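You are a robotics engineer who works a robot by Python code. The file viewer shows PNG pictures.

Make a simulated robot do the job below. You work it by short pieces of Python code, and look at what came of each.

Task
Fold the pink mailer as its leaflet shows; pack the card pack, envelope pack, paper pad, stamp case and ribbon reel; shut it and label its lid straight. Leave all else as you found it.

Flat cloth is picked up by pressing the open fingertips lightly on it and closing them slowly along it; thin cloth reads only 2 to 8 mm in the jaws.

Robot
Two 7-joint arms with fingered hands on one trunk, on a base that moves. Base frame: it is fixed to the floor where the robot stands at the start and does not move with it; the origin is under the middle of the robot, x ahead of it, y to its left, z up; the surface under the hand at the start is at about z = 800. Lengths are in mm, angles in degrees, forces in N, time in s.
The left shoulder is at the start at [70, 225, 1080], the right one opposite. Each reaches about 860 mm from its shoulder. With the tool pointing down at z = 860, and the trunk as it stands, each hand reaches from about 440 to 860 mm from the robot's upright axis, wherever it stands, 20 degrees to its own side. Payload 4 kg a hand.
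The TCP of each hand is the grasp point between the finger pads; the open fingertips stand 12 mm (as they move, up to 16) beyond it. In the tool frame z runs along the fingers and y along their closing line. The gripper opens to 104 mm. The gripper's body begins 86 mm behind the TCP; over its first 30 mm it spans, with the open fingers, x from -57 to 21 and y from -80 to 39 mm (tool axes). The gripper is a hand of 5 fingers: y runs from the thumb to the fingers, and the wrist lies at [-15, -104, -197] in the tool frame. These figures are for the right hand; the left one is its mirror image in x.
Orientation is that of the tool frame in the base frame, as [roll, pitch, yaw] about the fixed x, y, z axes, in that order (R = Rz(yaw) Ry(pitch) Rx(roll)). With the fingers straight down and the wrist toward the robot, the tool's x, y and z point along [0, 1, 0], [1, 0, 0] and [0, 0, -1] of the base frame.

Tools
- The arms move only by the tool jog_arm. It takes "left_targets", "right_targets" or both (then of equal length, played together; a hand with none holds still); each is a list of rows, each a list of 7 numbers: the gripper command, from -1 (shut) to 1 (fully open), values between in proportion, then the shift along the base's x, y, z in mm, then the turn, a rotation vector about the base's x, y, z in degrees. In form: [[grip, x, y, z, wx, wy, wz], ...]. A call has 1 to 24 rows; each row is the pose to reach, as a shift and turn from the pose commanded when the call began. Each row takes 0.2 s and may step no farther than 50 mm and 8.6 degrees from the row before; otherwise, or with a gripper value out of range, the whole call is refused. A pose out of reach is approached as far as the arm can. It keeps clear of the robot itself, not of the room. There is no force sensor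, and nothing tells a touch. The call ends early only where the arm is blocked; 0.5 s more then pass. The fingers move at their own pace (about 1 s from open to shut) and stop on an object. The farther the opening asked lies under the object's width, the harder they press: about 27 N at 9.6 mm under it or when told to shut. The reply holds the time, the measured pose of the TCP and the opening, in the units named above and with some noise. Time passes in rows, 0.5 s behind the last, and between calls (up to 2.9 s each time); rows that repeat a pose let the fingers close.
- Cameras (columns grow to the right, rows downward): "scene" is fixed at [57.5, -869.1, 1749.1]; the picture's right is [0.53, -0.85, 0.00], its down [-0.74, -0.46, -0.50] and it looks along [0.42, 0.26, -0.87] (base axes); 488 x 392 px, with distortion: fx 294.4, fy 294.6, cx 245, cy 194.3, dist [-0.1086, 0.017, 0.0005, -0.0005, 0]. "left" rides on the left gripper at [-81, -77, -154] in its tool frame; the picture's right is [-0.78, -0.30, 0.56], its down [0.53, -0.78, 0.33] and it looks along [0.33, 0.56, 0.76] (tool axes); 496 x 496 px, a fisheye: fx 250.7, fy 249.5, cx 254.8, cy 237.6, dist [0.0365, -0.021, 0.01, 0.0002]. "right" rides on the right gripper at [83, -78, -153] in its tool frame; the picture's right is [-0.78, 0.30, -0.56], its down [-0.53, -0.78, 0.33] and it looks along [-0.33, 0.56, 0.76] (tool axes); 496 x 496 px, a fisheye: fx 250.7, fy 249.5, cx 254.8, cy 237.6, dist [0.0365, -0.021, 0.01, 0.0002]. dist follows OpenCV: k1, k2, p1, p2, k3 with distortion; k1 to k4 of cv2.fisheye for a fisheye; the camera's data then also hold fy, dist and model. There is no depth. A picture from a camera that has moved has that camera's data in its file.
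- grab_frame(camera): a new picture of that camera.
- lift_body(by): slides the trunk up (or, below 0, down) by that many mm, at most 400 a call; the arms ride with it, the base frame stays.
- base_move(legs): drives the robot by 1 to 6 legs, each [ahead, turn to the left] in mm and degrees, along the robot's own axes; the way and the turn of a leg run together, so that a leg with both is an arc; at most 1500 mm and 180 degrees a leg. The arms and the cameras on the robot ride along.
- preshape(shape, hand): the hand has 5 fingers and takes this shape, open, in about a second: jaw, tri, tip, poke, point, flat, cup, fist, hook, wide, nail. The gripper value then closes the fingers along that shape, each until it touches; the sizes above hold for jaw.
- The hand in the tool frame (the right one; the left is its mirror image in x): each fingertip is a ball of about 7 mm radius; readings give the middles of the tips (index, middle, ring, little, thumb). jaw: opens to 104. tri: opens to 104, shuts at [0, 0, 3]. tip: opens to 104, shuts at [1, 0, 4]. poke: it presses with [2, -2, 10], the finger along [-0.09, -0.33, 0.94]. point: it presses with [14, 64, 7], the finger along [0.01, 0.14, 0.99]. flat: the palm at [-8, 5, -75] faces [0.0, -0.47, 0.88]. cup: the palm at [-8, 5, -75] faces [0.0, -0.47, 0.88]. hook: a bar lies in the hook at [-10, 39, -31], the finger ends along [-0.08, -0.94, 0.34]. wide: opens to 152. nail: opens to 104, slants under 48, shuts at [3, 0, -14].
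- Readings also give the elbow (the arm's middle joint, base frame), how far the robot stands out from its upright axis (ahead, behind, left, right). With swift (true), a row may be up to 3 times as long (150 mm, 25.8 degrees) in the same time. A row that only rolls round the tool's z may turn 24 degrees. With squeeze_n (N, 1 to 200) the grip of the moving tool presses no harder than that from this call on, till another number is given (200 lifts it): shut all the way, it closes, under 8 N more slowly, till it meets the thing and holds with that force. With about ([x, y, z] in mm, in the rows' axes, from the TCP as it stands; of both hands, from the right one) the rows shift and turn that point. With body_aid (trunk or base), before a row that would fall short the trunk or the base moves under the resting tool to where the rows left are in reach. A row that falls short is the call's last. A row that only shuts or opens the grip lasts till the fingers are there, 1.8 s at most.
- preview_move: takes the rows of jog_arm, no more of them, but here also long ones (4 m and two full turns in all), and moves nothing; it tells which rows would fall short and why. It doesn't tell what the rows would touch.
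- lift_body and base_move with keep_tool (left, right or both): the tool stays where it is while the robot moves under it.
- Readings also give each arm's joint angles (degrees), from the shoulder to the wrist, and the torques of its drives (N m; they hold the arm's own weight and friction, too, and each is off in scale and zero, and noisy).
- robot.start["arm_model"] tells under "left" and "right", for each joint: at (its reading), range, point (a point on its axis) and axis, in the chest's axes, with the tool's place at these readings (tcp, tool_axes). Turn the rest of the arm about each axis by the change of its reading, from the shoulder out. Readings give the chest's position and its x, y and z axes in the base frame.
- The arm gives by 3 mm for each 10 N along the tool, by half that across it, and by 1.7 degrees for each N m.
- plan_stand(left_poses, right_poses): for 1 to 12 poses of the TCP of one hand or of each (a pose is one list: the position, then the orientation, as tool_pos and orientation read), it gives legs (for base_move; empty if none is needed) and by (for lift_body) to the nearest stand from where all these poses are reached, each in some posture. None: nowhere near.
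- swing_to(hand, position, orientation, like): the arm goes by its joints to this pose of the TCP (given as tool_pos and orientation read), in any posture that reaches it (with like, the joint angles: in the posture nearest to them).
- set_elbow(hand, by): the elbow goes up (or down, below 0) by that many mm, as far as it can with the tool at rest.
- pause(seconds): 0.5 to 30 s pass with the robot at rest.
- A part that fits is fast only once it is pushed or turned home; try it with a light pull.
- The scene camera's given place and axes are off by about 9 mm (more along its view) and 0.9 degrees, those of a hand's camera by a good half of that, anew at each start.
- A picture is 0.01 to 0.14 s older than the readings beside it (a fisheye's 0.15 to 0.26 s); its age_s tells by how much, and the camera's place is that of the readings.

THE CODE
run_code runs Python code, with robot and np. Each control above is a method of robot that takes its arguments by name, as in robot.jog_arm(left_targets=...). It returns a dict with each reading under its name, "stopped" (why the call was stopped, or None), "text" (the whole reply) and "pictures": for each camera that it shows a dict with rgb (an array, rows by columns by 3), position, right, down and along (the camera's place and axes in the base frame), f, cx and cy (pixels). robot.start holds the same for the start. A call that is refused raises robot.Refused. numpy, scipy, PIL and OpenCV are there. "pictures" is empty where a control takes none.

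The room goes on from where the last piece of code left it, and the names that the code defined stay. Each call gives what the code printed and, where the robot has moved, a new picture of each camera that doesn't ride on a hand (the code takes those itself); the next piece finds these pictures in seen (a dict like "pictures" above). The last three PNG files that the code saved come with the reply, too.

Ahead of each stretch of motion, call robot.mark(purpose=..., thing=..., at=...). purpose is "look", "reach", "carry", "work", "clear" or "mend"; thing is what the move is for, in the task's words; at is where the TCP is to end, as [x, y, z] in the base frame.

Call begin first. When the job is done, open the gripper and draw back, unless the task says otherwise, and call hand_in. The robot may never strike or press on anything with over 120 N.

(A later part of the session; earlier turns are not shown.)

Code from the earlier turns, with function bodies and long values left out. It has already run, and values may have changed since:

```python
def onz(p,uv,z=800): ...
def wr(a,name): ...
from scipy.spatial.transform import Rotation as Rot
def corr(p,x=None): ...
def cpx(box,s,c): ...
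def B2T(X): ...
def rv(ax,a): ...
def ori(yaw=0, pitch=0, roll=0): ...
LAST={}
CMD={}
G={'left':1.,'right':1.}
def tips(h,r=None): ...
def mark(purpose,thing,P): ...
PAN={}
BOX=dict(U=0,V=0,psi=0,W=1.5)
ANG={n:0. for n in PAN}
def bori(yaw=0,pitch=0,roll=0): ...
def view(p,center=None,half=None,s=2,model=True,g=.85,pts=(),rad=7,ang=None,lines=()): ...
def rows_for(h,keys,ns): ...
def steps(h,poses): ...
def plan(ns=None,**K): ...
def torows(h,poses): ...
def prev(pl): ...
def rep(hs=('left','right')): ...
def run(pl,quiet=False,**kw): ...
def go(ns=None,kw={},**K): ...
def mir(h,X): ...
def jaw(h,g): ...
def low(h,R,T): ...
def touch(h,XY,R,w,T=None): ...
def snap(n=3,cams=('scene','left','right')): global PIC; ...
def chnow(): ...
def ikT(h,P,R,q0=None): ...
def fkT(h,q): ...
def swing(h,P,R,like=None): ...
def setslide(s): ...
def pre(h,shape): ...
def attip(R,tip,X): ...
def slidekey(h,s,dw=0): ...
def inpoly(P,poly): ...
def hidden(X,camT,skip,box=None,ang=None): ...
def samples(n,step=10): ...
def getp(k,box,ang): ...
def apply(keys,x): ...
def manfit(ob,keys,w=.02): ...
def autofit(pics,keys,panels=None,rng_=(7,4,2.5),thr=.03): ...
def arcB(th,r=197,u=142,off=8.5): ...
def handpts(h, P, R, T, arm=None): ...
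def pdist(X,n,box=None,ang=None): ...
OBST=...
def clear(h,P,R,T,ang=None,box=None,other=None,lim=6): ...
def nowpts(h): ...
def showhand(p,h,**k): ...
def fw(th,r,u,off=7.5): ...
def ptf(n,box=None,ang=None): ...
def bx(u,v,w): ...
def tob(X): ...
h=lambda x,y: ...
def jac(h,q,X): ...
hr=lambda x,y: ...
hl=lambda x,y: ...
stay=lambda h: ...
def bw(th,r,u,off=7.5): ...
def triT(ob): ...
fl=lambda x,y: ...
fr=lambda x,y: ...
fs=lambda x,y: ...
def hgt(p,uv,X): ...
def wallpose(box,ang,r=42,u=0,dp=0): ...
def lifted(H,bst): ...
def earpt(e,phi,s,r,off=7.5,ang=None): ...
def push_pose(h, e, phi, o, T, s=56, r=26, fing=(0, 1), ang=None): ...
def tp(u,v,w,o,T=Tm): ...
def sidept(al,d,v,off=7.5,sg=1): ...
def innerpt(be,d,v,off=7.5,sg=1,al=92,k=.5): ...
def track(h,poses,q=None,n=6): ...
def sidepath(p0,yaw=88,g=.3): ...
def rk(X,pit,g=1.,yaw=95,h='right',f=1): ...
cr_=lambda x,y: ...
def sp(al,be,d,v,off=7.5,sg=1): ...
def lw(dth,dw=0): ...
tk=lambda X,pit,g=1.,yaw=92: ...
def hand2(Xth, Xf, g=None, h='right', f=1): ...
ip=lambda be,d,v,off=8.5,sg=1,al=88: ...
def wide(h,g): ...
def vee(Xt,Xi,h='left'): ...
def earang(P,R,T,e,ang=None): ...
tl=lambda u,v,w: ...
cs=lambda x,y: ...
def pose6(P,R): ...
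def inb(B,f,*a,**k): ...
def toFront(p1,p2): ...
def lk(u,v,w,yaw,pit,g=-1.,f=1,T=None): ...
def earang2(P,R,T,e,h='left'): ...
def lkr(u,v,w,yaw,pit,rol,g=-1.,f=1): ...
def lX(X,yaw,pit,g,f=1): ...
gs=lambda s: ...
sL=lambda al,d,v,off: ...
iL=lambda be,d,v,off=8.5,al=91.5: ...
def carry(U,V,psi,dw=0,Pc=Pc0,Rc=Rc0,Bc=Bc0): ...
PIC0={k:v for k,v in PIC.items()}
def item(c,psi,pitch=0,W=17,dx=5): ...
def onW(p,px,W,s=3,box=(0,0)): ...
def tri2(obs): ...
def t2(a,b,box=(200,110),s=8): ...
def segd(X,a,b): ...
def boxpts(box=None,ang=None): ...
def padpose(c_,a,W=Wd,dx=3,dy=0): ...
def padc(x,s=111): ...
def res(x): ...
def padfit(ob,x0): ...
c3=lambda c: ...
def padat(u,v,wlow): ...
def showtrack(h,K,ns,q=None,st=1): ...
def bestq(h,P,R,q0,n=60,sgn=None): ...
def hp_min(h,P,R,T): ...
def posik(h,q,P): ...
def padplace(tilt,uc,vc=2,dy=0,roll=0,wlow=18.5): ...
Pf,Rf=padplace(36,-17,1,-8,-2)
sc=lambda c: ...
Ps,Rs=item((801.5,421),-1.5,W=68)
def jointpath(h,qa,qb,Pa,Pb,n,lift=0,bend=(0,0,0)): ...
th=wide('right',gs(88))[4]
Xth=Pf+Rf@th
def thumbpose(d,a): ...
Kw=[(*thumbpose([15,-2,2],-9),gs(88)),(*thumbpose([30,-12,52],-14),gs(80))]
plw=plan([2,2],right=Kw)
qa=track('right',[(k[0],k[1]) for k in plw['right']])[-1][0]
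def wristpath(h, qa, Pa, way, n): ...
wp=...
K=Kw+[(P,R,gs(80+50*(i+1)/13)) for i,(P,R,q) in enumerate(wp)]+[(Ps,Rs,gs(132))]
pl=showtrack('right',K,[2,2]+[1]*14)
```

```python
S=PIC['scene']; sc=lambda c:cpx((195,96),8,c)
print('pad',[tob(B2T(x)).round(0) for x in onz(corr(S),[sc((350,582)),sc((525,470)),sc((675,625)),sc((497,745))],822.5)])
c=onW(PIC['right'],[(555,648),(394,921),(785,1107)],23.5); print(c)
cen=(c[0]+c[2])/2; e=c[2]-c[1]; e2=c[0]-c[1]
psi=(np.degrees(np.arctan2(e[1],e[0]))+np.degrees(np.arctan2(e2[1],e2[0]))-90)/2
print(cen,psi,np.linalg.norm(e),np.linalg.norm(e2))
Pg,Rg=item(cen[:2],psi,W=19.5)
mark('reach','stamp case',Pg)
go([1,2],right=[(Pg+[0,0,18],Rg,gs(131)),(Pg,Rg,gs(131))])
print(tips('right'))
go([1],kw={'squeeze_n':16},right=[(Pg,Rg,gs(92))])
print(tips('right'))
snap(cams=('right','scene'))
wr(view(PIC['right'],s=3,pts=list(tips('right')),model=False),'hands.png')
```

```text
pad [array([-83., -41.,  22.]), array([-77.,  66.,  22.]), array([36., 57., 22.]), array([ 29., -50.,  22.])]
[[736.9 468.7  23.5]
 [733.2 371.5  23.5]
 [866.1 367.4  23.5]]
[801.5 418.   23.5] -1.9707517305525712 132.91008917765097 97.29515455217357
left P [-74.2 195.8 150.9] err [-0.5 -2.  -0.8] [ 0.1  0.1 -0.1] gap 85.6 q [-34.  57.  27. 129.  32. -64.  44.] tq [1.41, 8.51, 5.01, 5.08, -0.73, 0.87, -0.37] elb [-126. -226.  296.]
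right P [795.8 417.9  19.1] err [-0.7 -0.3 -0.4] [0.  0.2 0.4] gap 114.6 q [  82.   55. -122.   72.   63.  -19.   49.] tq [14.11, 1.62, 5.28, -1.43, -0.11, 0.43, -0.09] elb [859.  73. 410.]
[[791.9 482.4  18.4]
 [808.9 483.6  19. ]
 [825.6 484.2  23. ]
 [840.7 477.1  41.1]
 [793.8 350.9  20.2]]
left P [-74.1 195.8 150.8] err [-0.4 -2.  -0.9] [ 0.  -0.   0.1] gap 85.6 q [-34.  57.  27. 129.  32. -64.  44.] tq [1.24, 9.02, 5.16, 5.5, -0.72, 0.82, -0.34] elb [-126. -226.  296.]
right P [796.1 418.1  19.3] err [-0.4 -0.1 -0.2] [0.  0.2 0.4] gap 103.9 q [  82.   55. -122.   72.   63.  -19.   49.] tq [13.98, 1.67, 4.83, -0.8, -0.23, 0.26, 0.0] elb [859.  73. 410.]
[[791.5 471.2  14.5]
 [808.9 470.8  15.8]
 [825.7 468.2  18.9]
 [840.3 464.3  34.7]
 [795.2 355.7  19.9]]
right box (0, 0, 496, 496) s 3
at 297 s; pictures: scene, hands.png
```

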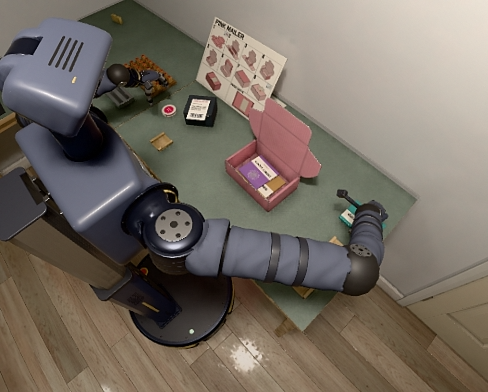

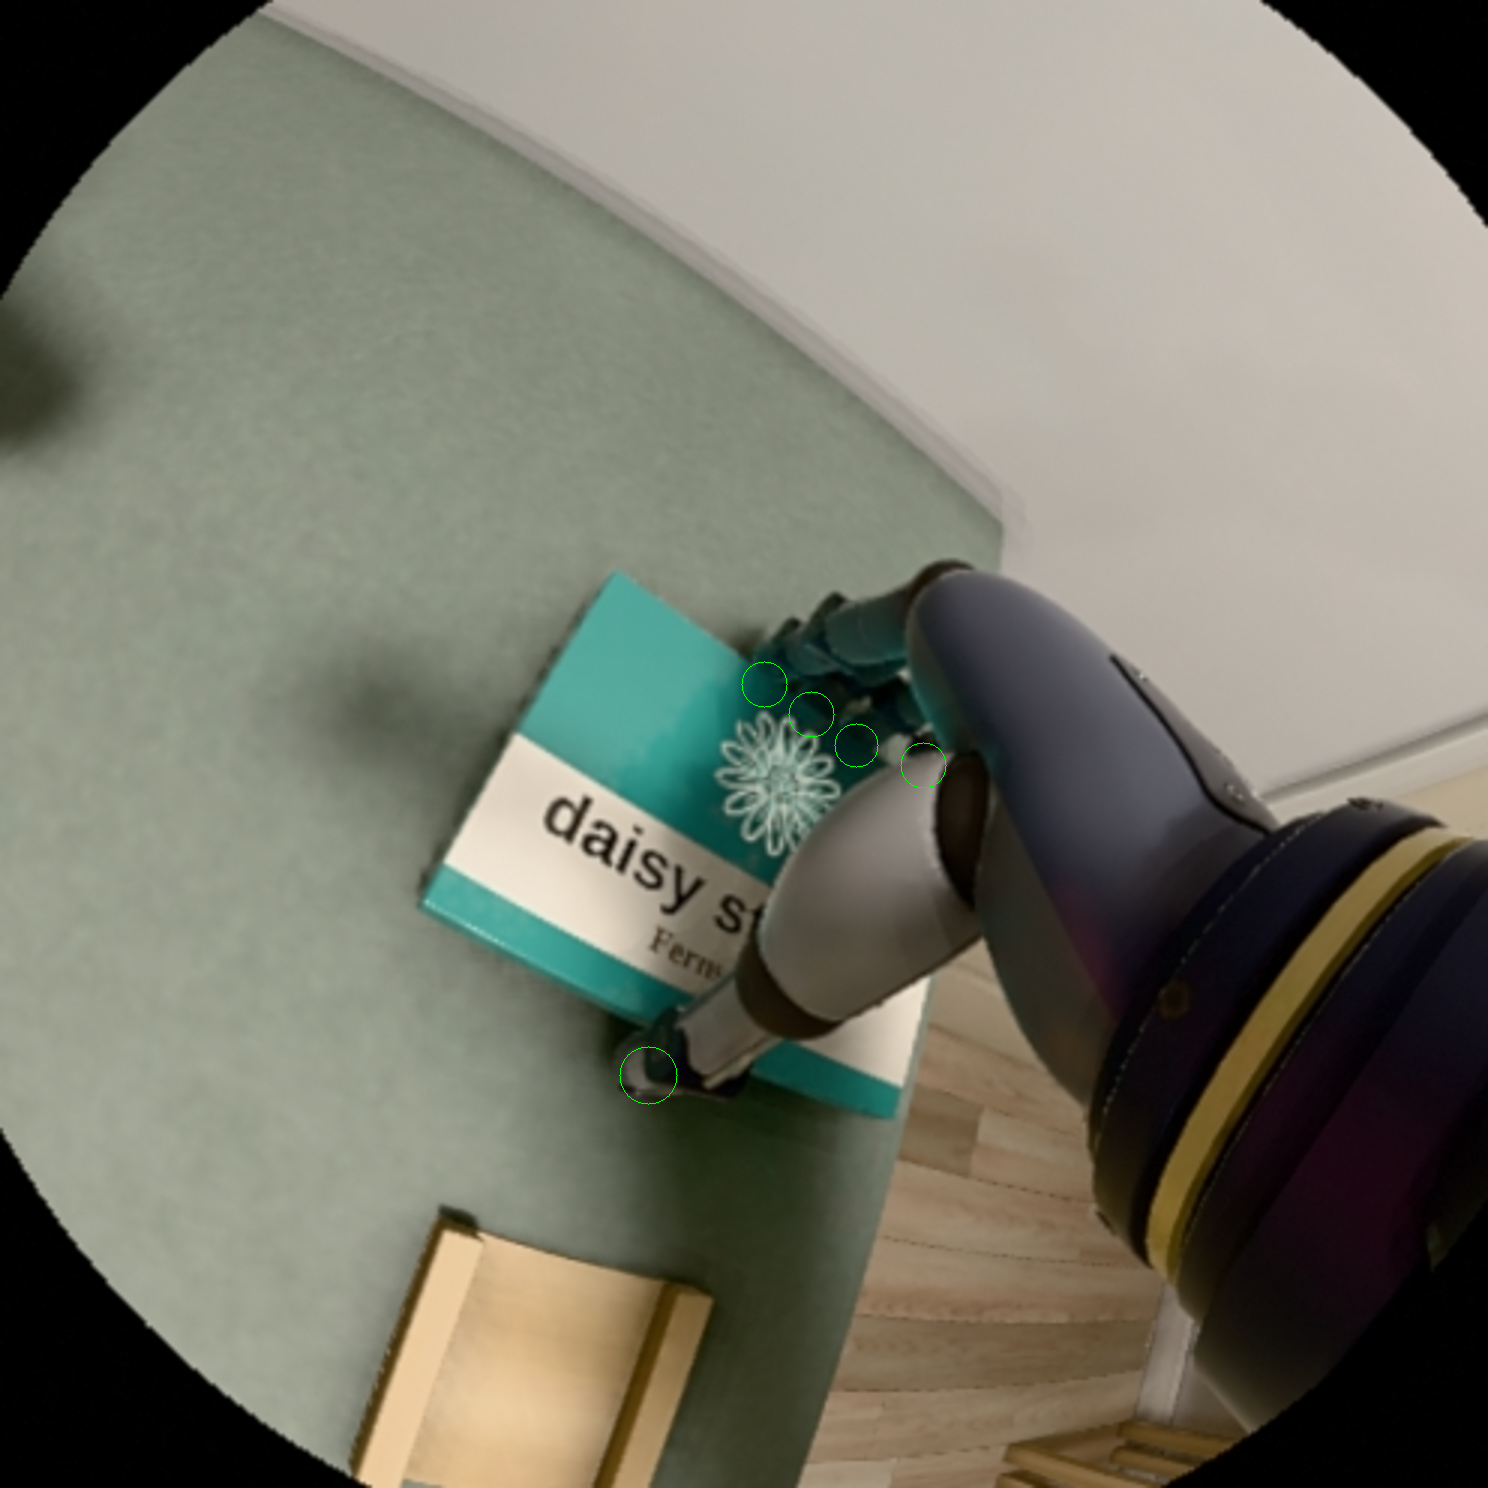

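```python
g=G['right']
Ph=bx(-20,-3,104); Rh=bori(0,2)
mark('carry','stamp case',bx(-20,0,34))
go([1,2],right=[(Pg+[0,0,10],Rg,g),(Pg+[-6,-14,48],Rg,g)])
gap=LAST['right_finger_gap']; print(gap,LAST['right_fingertips'])
Tt=np.array(LAST['right_fingertips'])
K=[(np.array([745,325,102.]),ori(-2,1,0),g),(np.array([630,262,116.]),ori(-1.8,2,0),g),(bx(45,-16,114),bori(0,2),g),(Ph,Rh,g)]
pl=plan([3,3,4,3],right=K)
cs=np.array([[a,b,c] for a in np.linspace(-72,62,6) for b in(-52,48) for c in(-6,8)])
bad=False
for P,R,g_ in pl['right']:
    XX=P+cs@R.T; dm={n:round(float(np.min(pdist(XX,n)))) for n in('F','B','lid','sR','wR')}
    c=clear('right',P,R,Tt,lim=7); d={k:v for k,v in dm.items() if v<12}
    if c or d: print(P,c,d); bad=True
if gap>88 and not bad: run(pl)
snap(cams=('right','scene'))
wr(view(PIC['right'],s=3,pts=list(tips('right')),g=0.7),'hands.png')
print([tob(x) for x in tips('right')])
```

```text
left P [-74.1 195.8 150.8] err [-0.4 -2.  -0.9] [ 0.  -0.   0.1] gap 85.6 q [-34.  57.  27. 129.  32. -64.  44.] tq [1.11, 9.01, 5.22, 5.55, -0.7, 0.77, -0.35] elb [-126. -226.  296.]
right P [789.7 406.   65.9] err [-0.8  1.8 -1.6] [ 0.1 -0.   0.4] gap 90.0 q [  88.   61. -121.   82.   62.  -26.   48.] tq [14.4, 0.24, 6.51, -1.0, -0.23, 0.46, -0.06] elb [880.  48. 433.]
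90.0 [[6.0, 51.2, 4.5], [-10.6, 51.8, 4.3], [-27.6, 51.6, -0.4], [-42.9, 47.9, -14.4], [0.5, -59.0, 1.2]]
left P [-74.1 195.7 150.8] err [-0.5 -2.1 -0.9] [ 0.2 -0.  -0.2] gap 85.6 q [-34.  57.  27. 129.  32. -64.  44.] tq [1.24, 8.74, 5.21, 5.44, -0.69, 0.84, -0.36] elb [-126. -226.  296.]
right P [407.6 281.8 106.2] err [-0.5  1.3  2.2] [ 0.2 -0.1  0.2] gap 89.4 q [  79.   25. -106.  114.   33.  -82.  104.] tq [14.24, 0.41, 6.1, 1.64, -1.02, -0.24, 0.03] elb [718. 172. 381.]
right box (0, 0, 496, 496) s 3
[array([-27.2,  47.6, 104.2]), array([-10.1,  50.2, 103.9]), array([  6.5,  49.6, 108.3]), array([ 22.2,  45.7, 122.5]), array([-21.2, -60.1, 103.3])]
at 302 s; pictures: scene, hands.png
```

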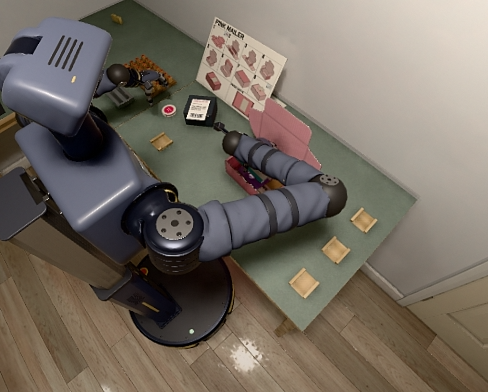

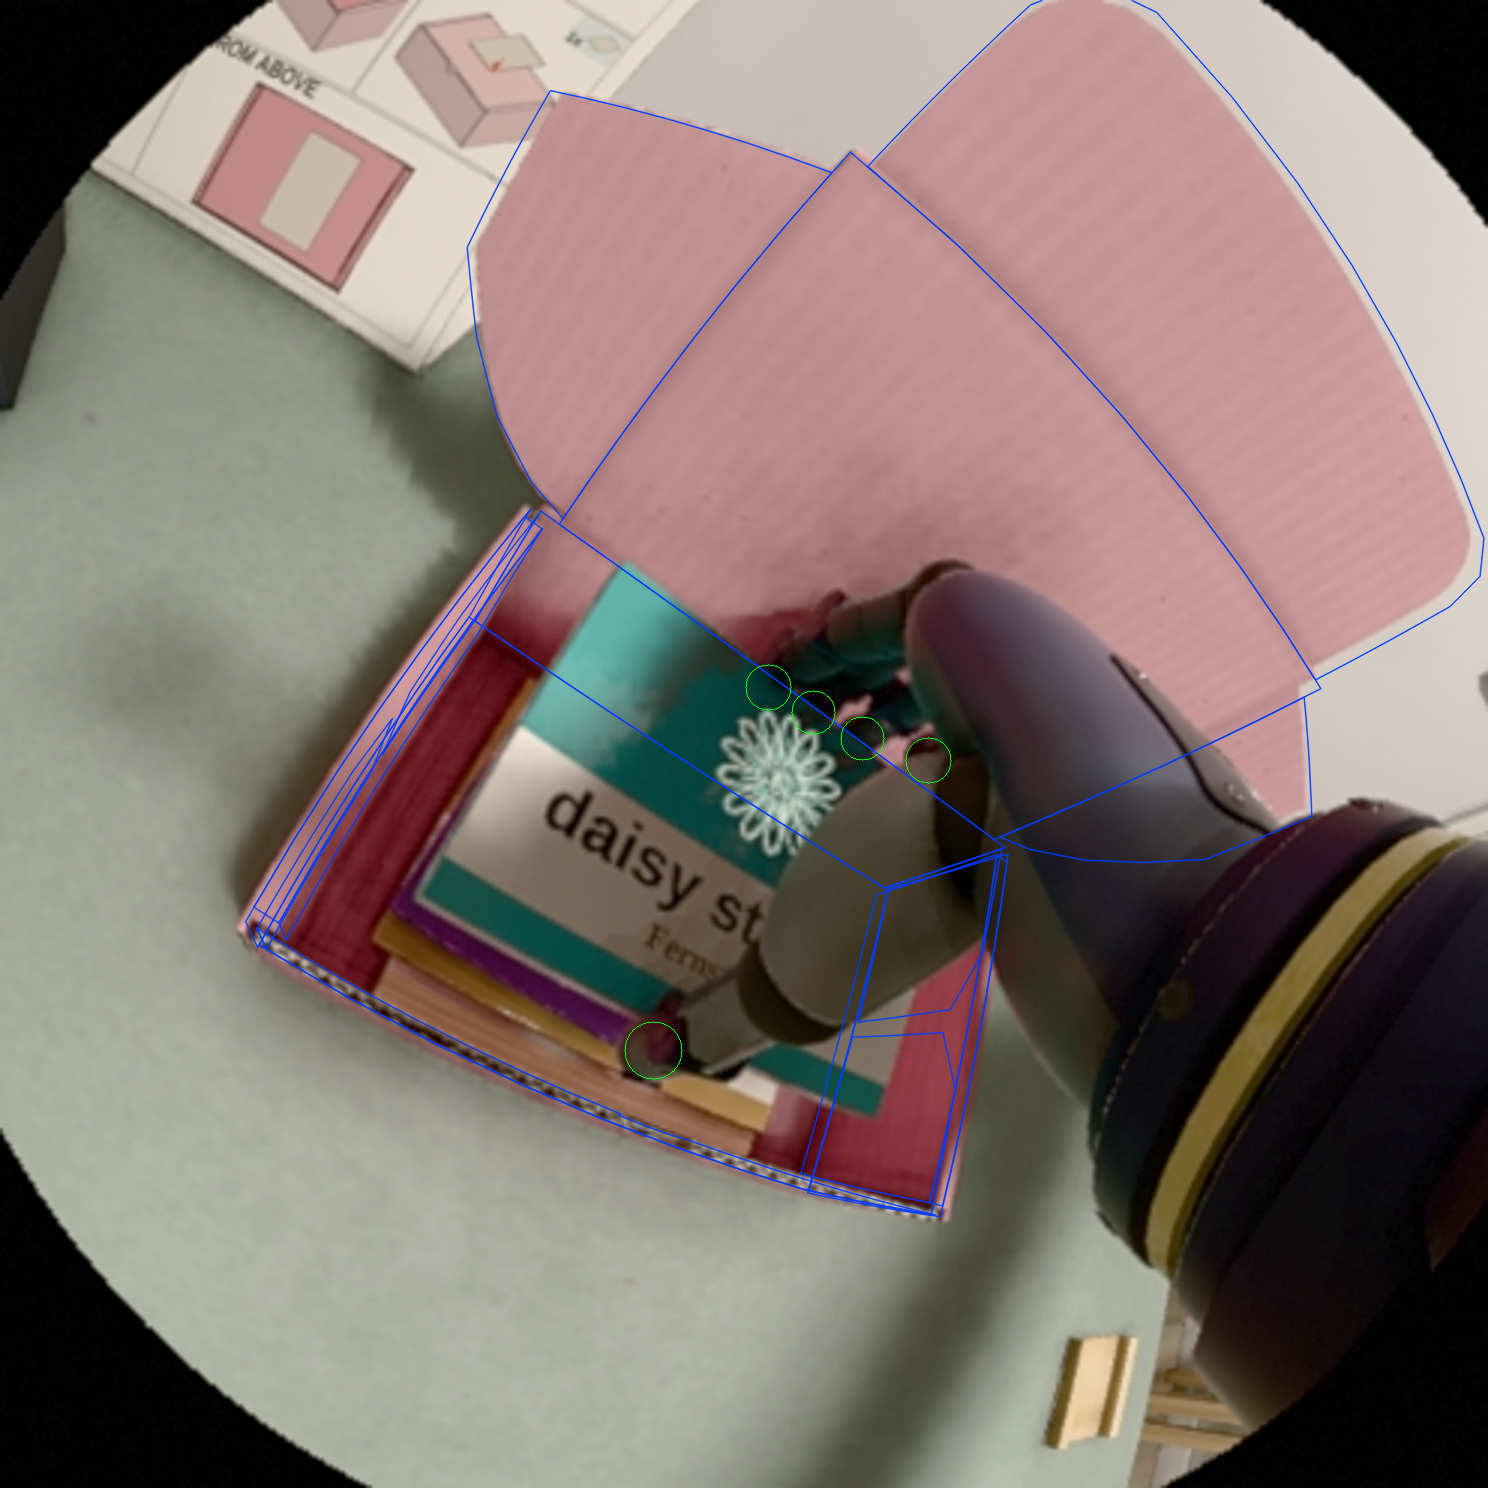

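```python
snap(cams=('left','scene'))
pL=PIC['left']
a=view(pL,center=np.array([-112,237,10.]),half=40,s=12,model=False)
b=view(PIC0['left'],center=np.array([-112,237,10.]),half=40,s=12,model=False)
wr(np.hstack([a,b]),'a.png')
wr(view(PIC['scene'],center=np.array([-112,237,10.]),half=20,s=20,model=False),'b.png')
```

```text
left box (254, 254, 334, 334) s 12
left box (250, 149, 330, 229) s 12
scene box (148, 89, 188, 129) s 20
at 302 s; pictures: a.png, b.png
```

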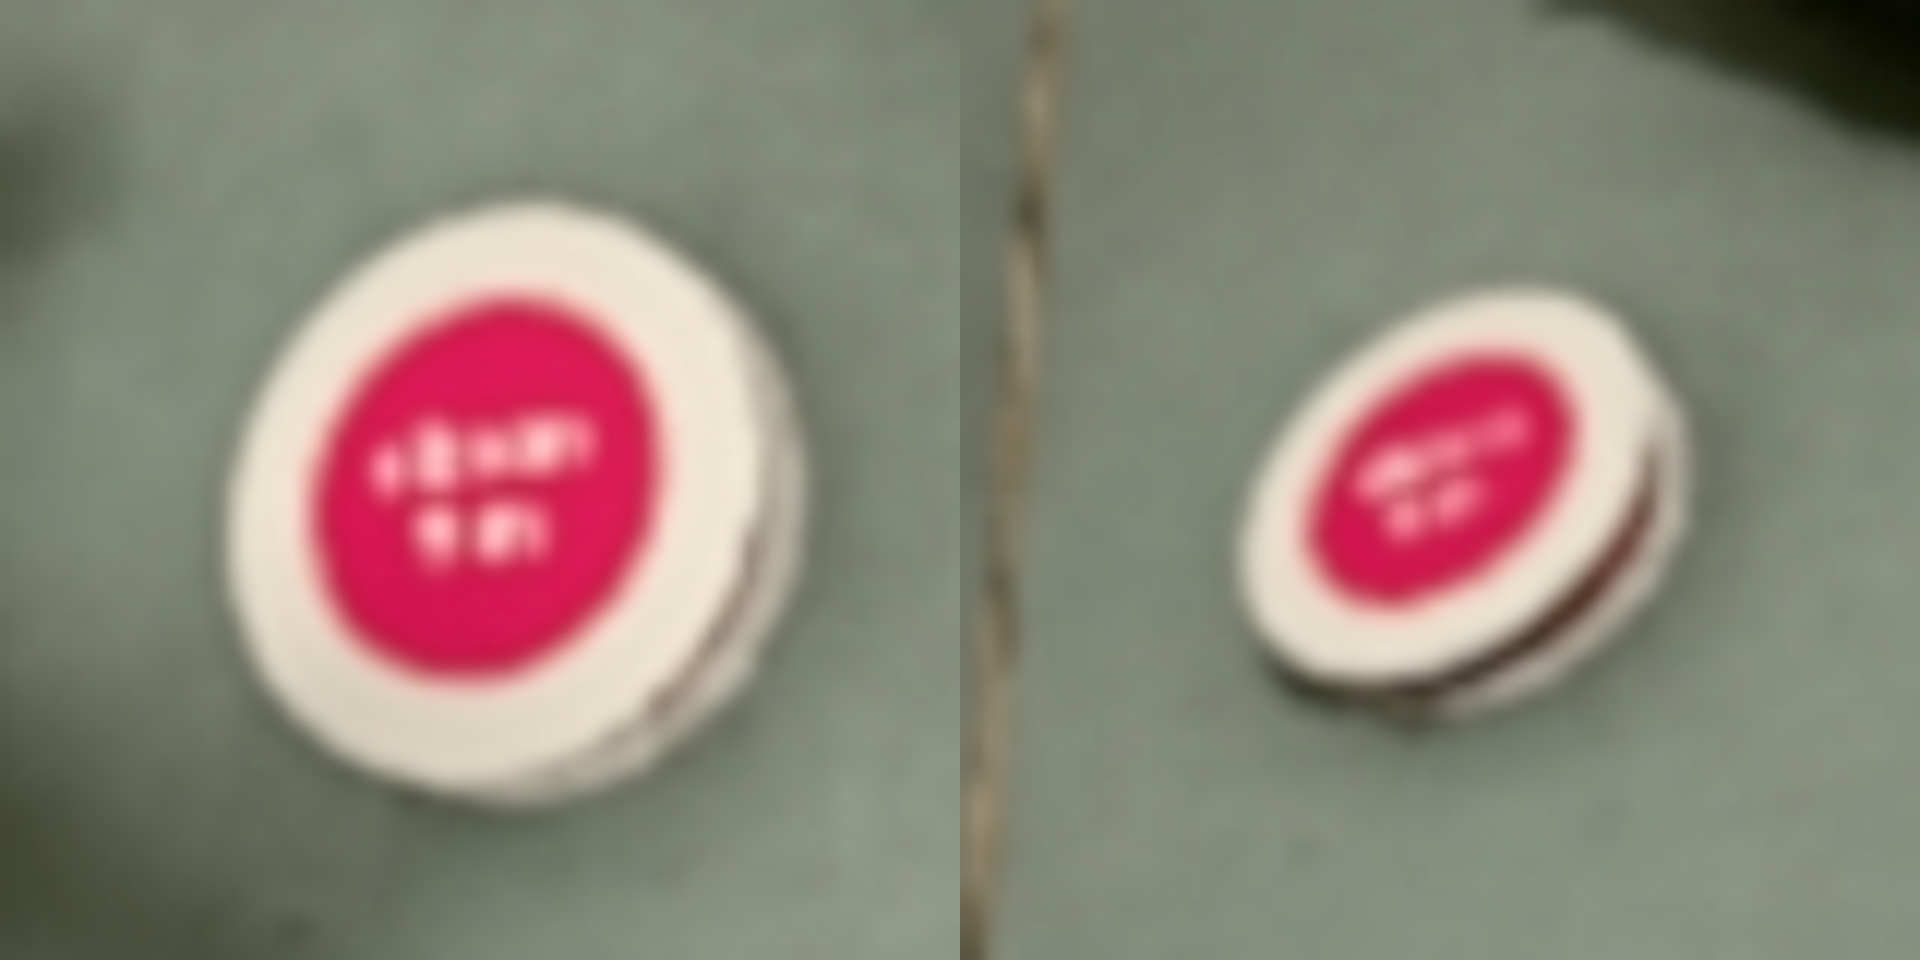

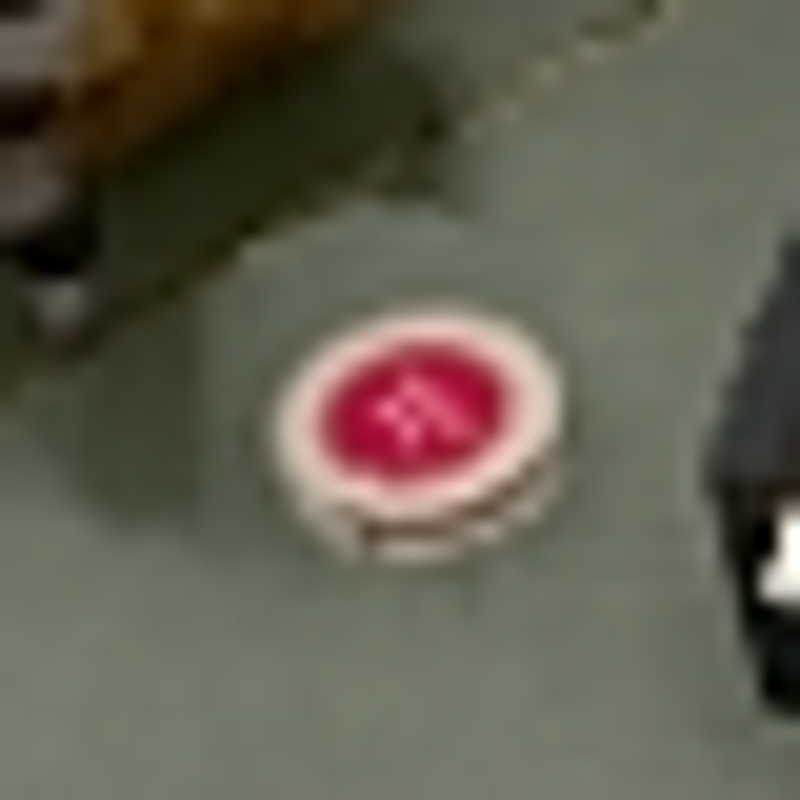

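```python
X,e=triT([(pL,cpx((254,254),12,(487,489))),(PIC0['left'],cpx((250,149),12,(1443-960,478))),(PIC['scene'],cpx((148,89),20,(416,414)))]); print(X,e)
rim=onW(pL,[(228,530),(535,203),(762,470),(450,786),(290,712),(690,280)],X[2],s=12,box=(254,254)); print(np.linalg.norm(rim-X,axis=1))
REEL=X
Rl=ori(20,0,0); Pl=np.array([X[0],X[1],62.])-Rl[:,0]*2.5
g=G['right']
Pd=bx(-20,-0.5,32.3); Rd=bori(0,2)
mark('carry','stamp case',Pd)
pl=plan([2,3],right=[(bx(-20,-0.5,76),Rd,g),(Pd,Rd,g)],left=[((CMD['left'][0]+Pl)/2+[0,0,8],ori(20,4,0),G['left']),(Pl,Rl,G['left'])])
print([clear('left',P,R,wide('left',g_),lim=12) for P,R,g_ in pl['left']])
run(pl)
print([tob(x) for x in tips('right')])
mark('clear','stamp case',bx(0,-3,100))
go([1],right=[(Pd,Rd,gs(122))])
print([tob(x) for x in tips('right')])
snap()
wr(np.hstack([view(PIC['left'],s=2,pts=list(tips('left'))+[REEL],model=False),view(PIC['right'],s=2,pts=list(tips('right')),g=0.65)]),'hands.png')
```

```text
[-111.1  236.5   12.7] [0.5 0.4 0.5]
[33.  32.  31.4 32.6 32.9 30.4]
[{}, {}, {'disp:f0': 10.4}, {'disp:f0': -0.8}, {'disp:f0': 1.8}]
left P [-107.4  235.4   61. ] err [ 1.3 -1.9 -1. ] [ 0.2 -0.  -0.1] gap 85.6 q [-17.  61.   4. 107.  36. -55.  40.] tq [3.42, 11.82, 5.95, 5.61, -0.52, 0.65, -0.4] elb [-134. -172.  293.]
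right P [407.7 283.4  34.5] err [-0.4  0.4  2.2] [-0.  -0.2  0.2] gap 89.3 q [  72.   22. -111.  105.   24.  -76.  106.] tq [13.28, 0.58, 4.67, 1.74, -0.46, -0.26, -0.08] elb [704. 167. 348.]
[array([-27. ,  49.2,  32.3]), array([-9.9, 51.8, 32. ]), array([ 6.6, 51.2, 36.5]), array([22.3, 47.4, 50.7]), array([-21. , -58.5,  31.8])]
left P [-107.7  235.6   61.3] err [ 1.1 -1.7 -0.7] [ 0.2  0.1 -0.1] gap 85.6 q [-17.  61.   4. 108.  36. -55.  40.] tq [3.91, 11.86, 5.7, 5.51, -0.53, 0.81, -0.35] elb [-133. -173.  294.]
right P [408.2 283.9  33.7] err [0.1 0.8 1.4] [ 0.1 -0.1  0.2] gap 107.6 q [  72.   22. -111.  105.   24.  -76.  106.] tq [15.13, 0.4, 6.05, 1.58, -1.07, -0.47, 0.0] elb [708. 167. 346.]
[array([-27.1,  61.6,  34.9]), array([-8.9, 61.6, 33.1]), array([ 7.1, 62.3, 36.7]), array([21.8, 52.7, 52.6]), array([-19.9, -61.5,  30.3])]
left box (0, 0, 496, 496) s 2
right box (0, 0, 496, 496) s 2
at 304 s; pictures: scene, hands.png
```

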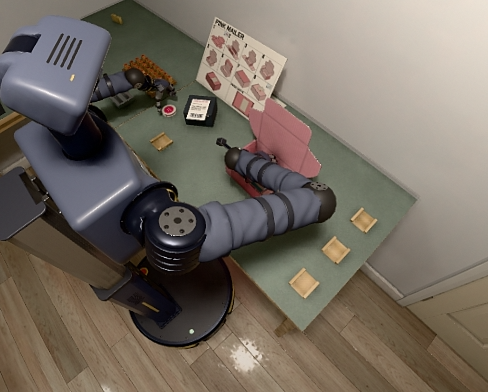

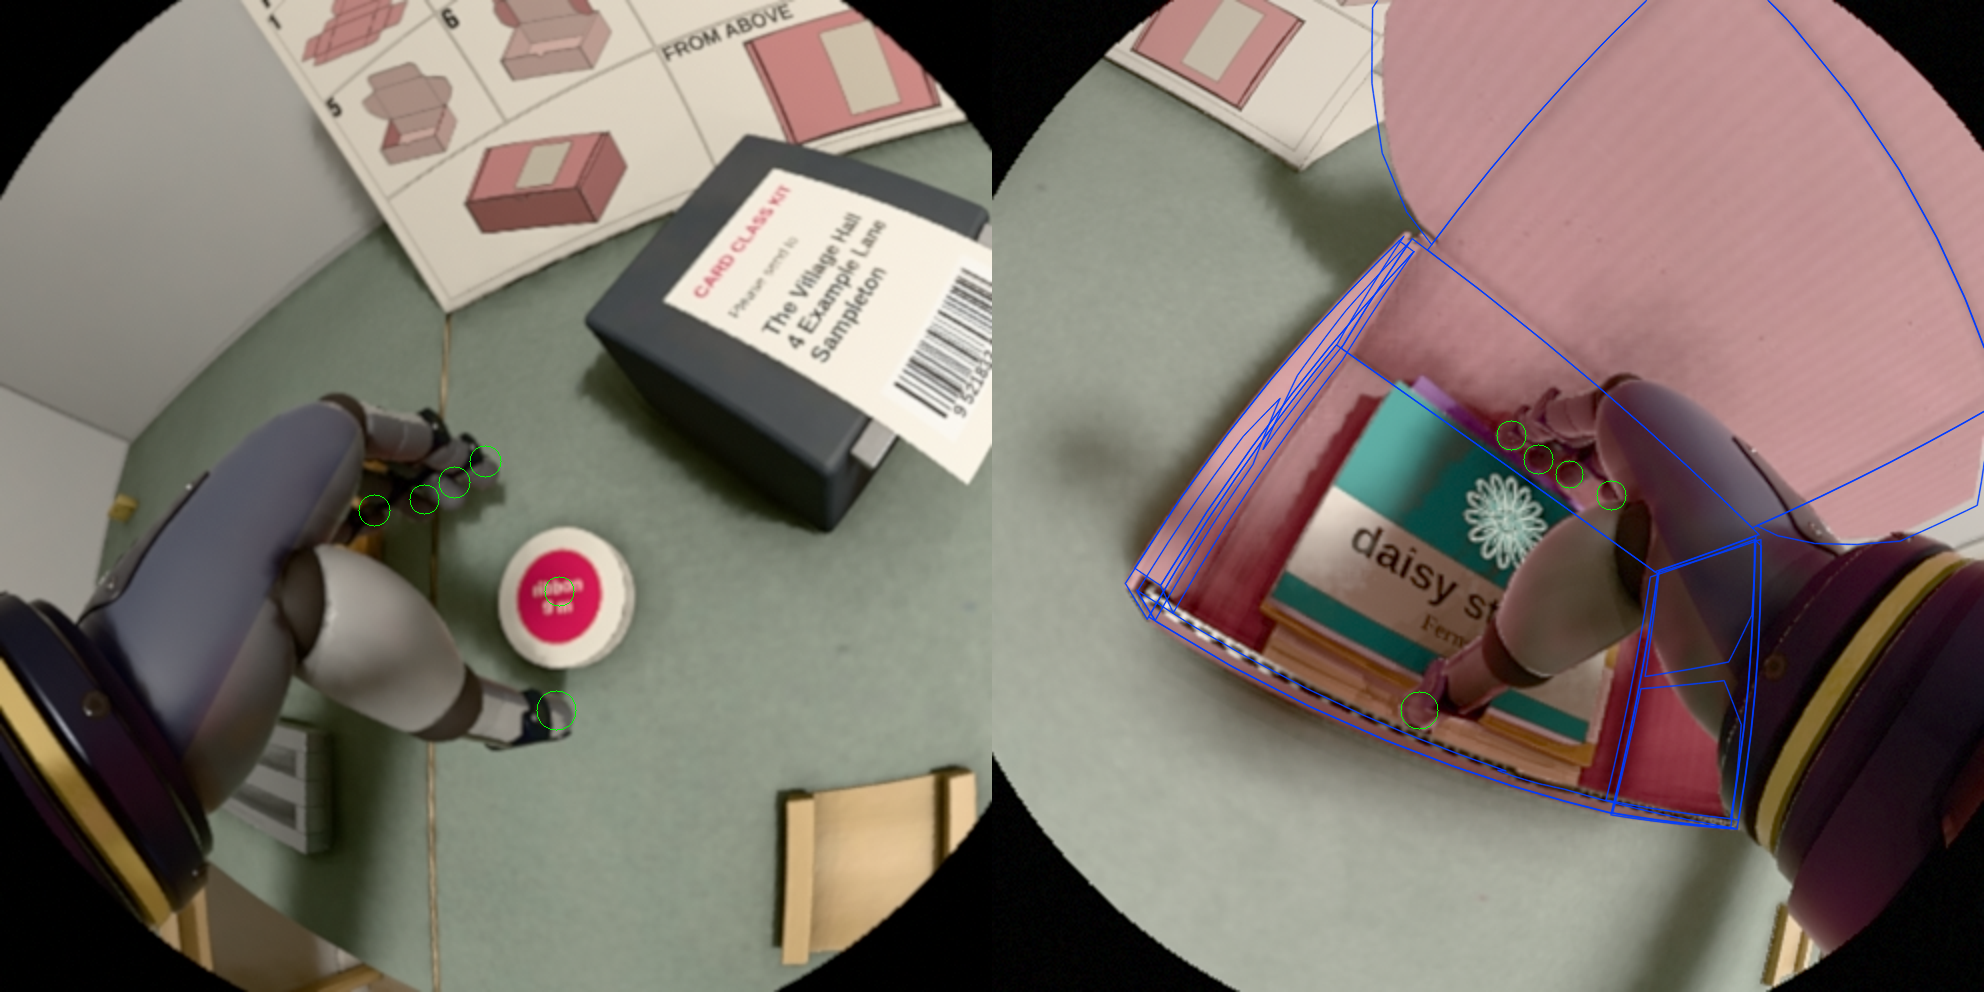

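```python
for k in('stamp',): OBST.pop(k,None)
OBST['r3']=([762,382,0],[840,456,13])
OBST['disp']=([-30,255,0],[100,450,76]); OBST['disp2']=([-75,310,0],[0,420,76])
X2=onW(PIC['left'],[(560,596)],12.7,s=2)[0]; print(X2,REEL)
REELc=(X2+REEL)/2
Rl=ori(20,0,0); Pgl=np.array([REELc[0],REELc[1],12.0])-Rl[:,0]*2.5+[-1,1.5,0]
gW=gs(112)
def idx(h,u,v,w,R,g=gW): return bx(u,v,w)-R@wide(h,g)[0],R,g
KR=[(bx(-20,-1,50),bori(0,2),gs(114)),(bx(-10,-8,108),bori(0,2),gs(110)),idx('right',110,30,135,bori(0,2)),idx('right',190,50,142,bori(0,0))]
KL=[(Pgl+[0,0,40],Rl,G['left']),(Pgl+[0,0,18],Rl,G['left']),(Pgl+[0,0,3],Rl,gs(97)),(Pgl,Rl,gs(96))]
pl=plan([1,2,3,2],right=KR,left=KL)
for (P,R,g_),(P2,R2,g2) in zip(pl['right'],pl['left']): print(tob(P).round(0),clear('right',P,R,wide('right',g_),lim=10),clear('left',P2,R2,wide('left',g2),lim=10))
prev(pl)
```

```text
[-110.9  234.2   12.7] [-111.1  236.5   12.7]
[-20.  -1.  50.] {'F:th': 8.9} {}
[-17.  -4.  81.] {'F:th': 7.6} {}
[-10.  -8. 108.] {} {}
[  7. -13. 118.] {} {}
[ 39. -20. 125.] {} {'table:f1': 9.6}
[ 78. -25. 131.] {} {'table:th': 8.2, 'table:f0': 7.2, 'table:f1': 6.4}
[116. -26. 136.] {} {'table:f2': 8.0, 'table:f0': 4.8, 'table:th': 5.8, 'table:f1': 4.0}
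[161. -17. 142.] {} {'table:f2': 6.1, 'table:f0': 2.9, 'table:th': 3.9, 'table:f1': 2.1}
[196.  -6. 145.] {} {'table:f2': 5.0, 'table:f0': 1.8, 'table:th': 2.8, 'table:f1': 1.0}
9 rows: every row is in reach
left fingertips at the last pose, as now bent (base frame): [[741.0, -75.0, 807.0], [740.0, -58.0, 807.0], [740.0, -42.0, 810.0], [736.0, -28.0, 826.0], [639.0, -78.0, 808.0]]
right fingertips at the last pose, as now bent (base frame): [[595.0, -801.0, 944.0], [590.0, -818.0, 943.0], [586.0, -835.0, 947.0], [573.0, -845.0, 963.0], [475.0, -771.0, 945.0]]
at 304 s; pictures: scene
```

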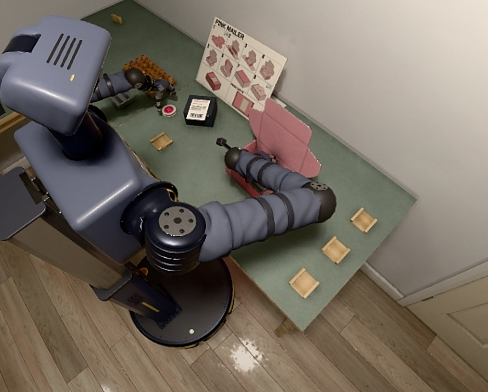

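```python
import inspect
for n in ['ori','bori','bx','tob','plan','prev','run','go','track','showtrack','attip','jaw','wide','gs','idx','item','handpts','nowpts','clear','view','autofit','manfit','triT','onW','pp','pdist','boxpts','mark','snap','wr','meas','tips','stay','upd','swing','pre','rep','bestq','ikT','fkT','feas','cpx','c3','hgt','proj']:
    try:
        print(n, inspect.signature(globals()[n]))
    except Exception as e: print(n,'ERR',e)
print(BOX,ANG)
print(type(pl), pl if not isinstance(pl,dict) else {k:np.round(np.array(v),1).tolist() if k.endswith('targets') else type(v) for k,v in pl.items()})
print(PAN.keys())
print(OBST)
print(G)
```

```text
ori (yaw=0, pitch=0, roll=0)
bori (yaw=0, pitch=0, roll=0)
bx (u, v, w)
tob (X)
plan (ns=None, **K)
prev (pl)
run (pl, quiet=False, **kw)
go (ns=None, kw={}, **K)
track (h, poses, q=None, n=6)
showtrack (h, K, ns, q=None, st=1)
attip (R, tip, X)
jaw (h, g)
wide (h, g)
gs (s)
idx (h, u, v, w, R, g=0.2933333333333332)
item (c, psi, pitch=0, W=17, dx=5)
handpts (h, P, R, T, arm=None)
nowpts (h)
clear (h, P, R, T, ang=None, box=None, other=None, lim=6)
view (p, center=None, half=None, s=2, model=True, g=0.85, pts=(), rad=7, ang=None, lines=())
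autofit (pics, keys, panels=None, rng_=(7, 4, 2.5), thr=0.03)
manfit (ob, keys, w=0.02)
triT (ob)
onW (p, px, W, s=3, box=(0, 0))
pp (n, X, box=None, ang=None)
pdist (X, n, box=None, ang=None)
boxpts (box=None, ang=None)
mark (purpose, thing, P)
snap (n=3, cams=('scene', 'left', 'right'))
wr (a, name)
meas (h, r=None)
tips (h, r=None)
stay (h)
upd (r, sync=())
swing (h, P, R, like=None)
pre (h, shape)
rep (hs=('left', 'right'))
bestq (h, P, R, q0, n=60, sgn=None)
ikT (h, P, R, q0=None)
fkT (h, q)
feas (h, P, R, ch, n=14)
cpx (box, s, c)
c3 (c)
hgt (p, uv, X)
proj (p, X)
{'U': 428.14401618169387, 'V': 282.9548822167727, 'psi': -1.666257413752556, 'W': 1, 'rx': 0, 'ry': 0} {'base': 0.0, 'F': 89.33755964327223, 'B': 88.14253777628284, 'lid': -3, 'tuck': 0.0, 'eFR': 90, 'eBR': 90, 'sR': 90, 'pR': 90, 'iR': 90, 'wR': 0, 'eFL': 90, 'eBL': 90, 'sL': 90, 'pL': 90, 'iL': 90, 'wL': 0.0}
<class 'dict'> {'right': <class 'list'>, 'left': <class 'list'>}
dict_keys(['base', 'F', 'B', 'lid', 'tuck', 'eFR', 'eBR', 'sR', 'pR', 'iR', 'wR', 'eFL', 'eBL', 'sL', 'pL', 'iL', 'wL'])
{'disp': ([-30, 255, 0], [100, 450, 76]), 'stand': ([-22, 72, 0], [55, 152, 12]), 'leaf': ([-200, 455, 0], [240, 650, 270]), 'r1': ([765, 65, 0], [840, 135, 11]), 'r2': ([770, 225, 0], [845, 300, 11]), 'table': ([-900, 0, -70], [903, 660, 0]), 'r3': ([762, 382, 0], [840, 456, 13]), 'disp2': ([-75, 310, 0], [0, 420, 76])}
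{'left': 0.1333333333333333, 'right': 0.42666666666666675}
at 304 s; pictures: none, as the robot has not moved
```

```python
for h in pl:
    print(h)
    for row in pl[h]:
        print([np.round(x,1).tolist() if i!=1 else '' for i,x in enumerate(row)] if isinstance(row,tuple) else row)
rep()
snap()
wr(view(PIC['scene'],center=bx(0,0,60),half=110,s=4),'s')
wr(view(PIC['left'],s=2),'l')
wr(view(PIC['right'],s=2),'r')
```

```text
right
[[408.1, 282.5, 50.0], '', 0.3]
[[411.1, 279.8, 81.3], '', 0.3]
[[417.9, 275.2, 108.0], '', 0.3]
[[435.2, 269.5, 118.2], '', 0.3]
[[466.7, 262.3, 125.4], '', 0.3]
[[505.1, 256.1, 131.0], '', 0.3]
[[543.3, 253.5, 136.1], '', 0.3]
[[589.0, 261.6, 141.5], '', 0.3]
[[623.9, 271.3, 145.1], '', 0.3]
left
[[-109.7, 237.7, 52.0], '', 0.1]
[[-109.7, 237.7, 39.9], '', 0.1]
[[-109.7, 237.7, 30.0], '', 0.1]
[[-109.7, 237.7, 24.7], '', 0.1]
[[-109.7, 237.7, 20.6], '', 0.1]
[[-109.7, 237.7, 17.4], '', 0.1]
[[-109.7, 237.7, 15.0], '', 0.1]
[[-109.7, 237.7, 13.1], '', 0.1]
[[-109.7, 237.7, 12.0], '', 0.1]
left P [-107.7  235.6   61.3] err [ 1.1 -1.7 -0.7] [ 0.2  0.1 -0.1] gap 85.6 q [-17.  61.   4. 108.  36. -55.  40.] tq [3.91, 11.86, 5.7, 5.51, -0.53, 0.81, -0.35] elb [-133. -173.  294.]
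right P [408.2 283.9  33.7] err [0.1 0.8 1.4] [ 0.1 -0.1  0.2] gap 107.6 q [  72.   22. -111.  105.   24.  -76.  106.] tq [15.13, 0.4, 6.05, 1.58, -1.07, -0.47, 0.0] elb [708. 167. 346.]
scene box (151, 60, 371, 280) s 4
Traceback (most recent call last):
  File "code205", line 7, in <module>
    wr(view(PIC['scene'],center=bx(0,0,60),half=110,s=4),'s')
    ~~^^^^^^^^^^^^^^^^^^^^^^^^^^^^^^^^^^^^^^^^^^^^^^^^^^^^^^^
  File "code3", line 8, in wr
    def wr(a,name): Image.fromarray(np.clip(a,0,255).astype(np.uint8)).save(name)
                    ~~~~~~~~~~~~~~~~~~~~~~~~~~~~~~~~~~~~~~~~~~~~~~~~~~~~~~~^^^^^^
ValueError: unknown file extension:
at 304 s; pictures: none, as the robot has not moved
```

```python
wr(view(PIC['scene'],center=bx(0,0,60),half=110,s=4),'s.png')
wr(view(PIC['left'],s=2),'l.png')
wr(view(PIC['right'],s=2),'r.png')
```

```text
scene box (151, 60, 371, 280) s 4
left box (0, 0, 496, 496) s 2
right box (0, 0, 496, 496) s 2
at 304 s; pictures: s.png, l.png, r.png
```

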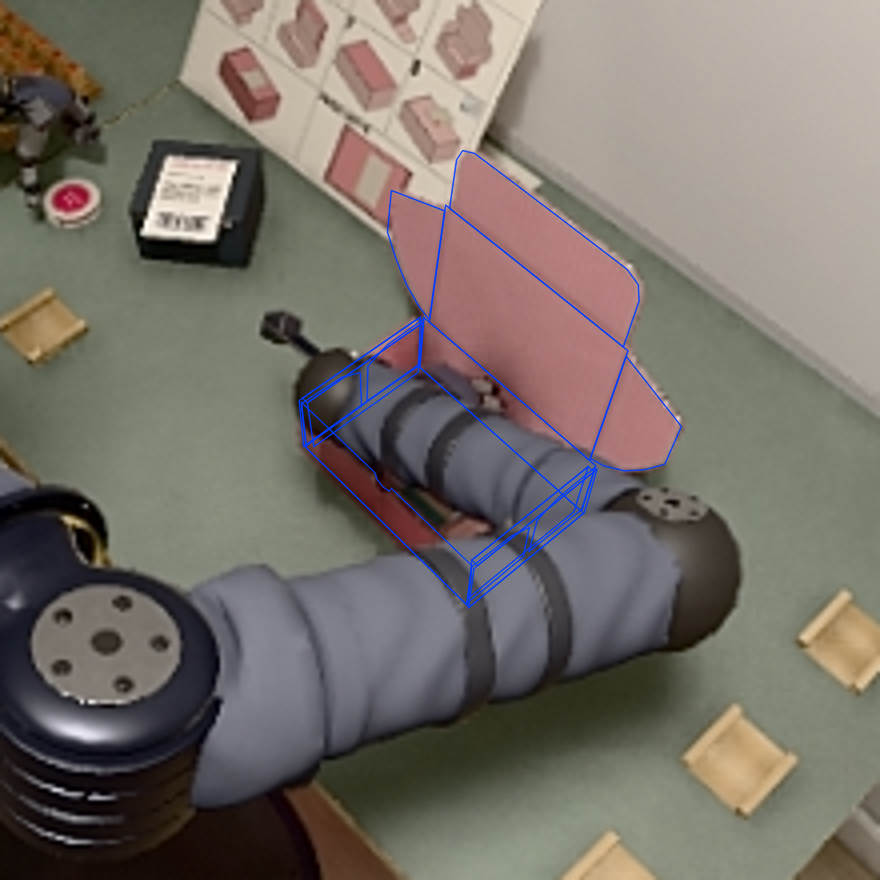

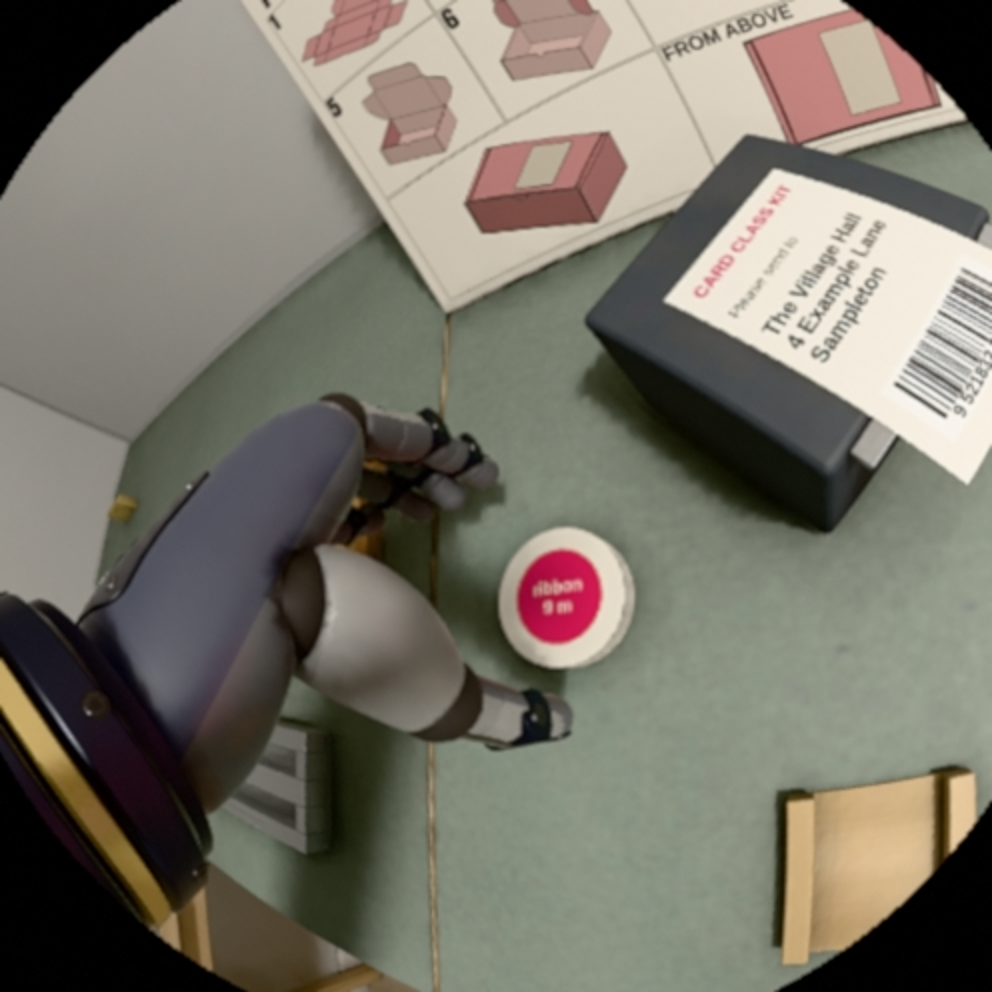

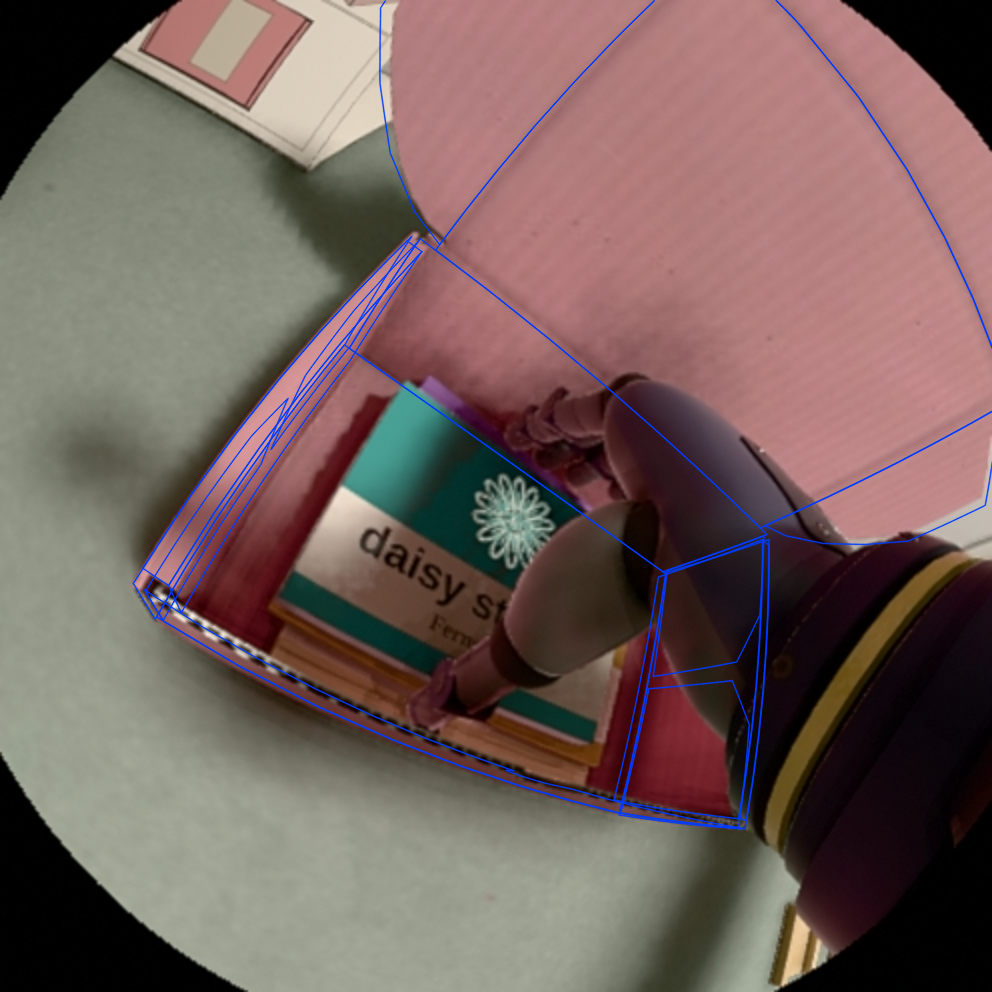

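```python
mark('reach','ribbon reel',Pgl)
r=run(pl)
print(np.round(tips('left'),1)); print(REEL,REELc)
snap()
wr(view(PIC['scene'],center=bx(0,0,60),half=110,s=4),'s.png')
wr(view(PIC['left'],s=2),'l.png')
wr(view(PIC['right'],s=2),'r.png')
```

```text
left P [-109.9  236.    11.6] err [-0.2 -1.6 -0.4] [ 0.3  0.1 -0.1] gap 82.5 q [-14.  56.  -1. 101.  31. -50.  38.] tq [3.17, 10.87, 5.62, 6.04, -0.61, 0.67, -0.28] elb [-118. -170.  265.]
right P [624.2 270.7 147. ] err [ 0.4 -0.6  1.9] [0.  0.2 0.1] gap 95.7 q [  88.   66. -111.  128.   36.  -62.   82.] tq [10.93, 0.86, 6.16, 1.05, -0.67, 0.1, -0.04] elb [895.  23. 440.]
[[-120.5  282.7    7. ]
 [-136.5  277.5    7.7]
 [-151.9  273.1   11.3]
 [-166.2  269.    26.6]
 [ -93.6  190.2    8.2]]
[-111.1  236.5   12.7] [-111.   235.3   12.7]
scene box (151, 60, 371, 280) s 4
left box (0, 0, 496, 496) s 2
right box (0, 0, 496, 496) s 2
at 307 s; pictures: scene, s.png, l.png, r.png
```

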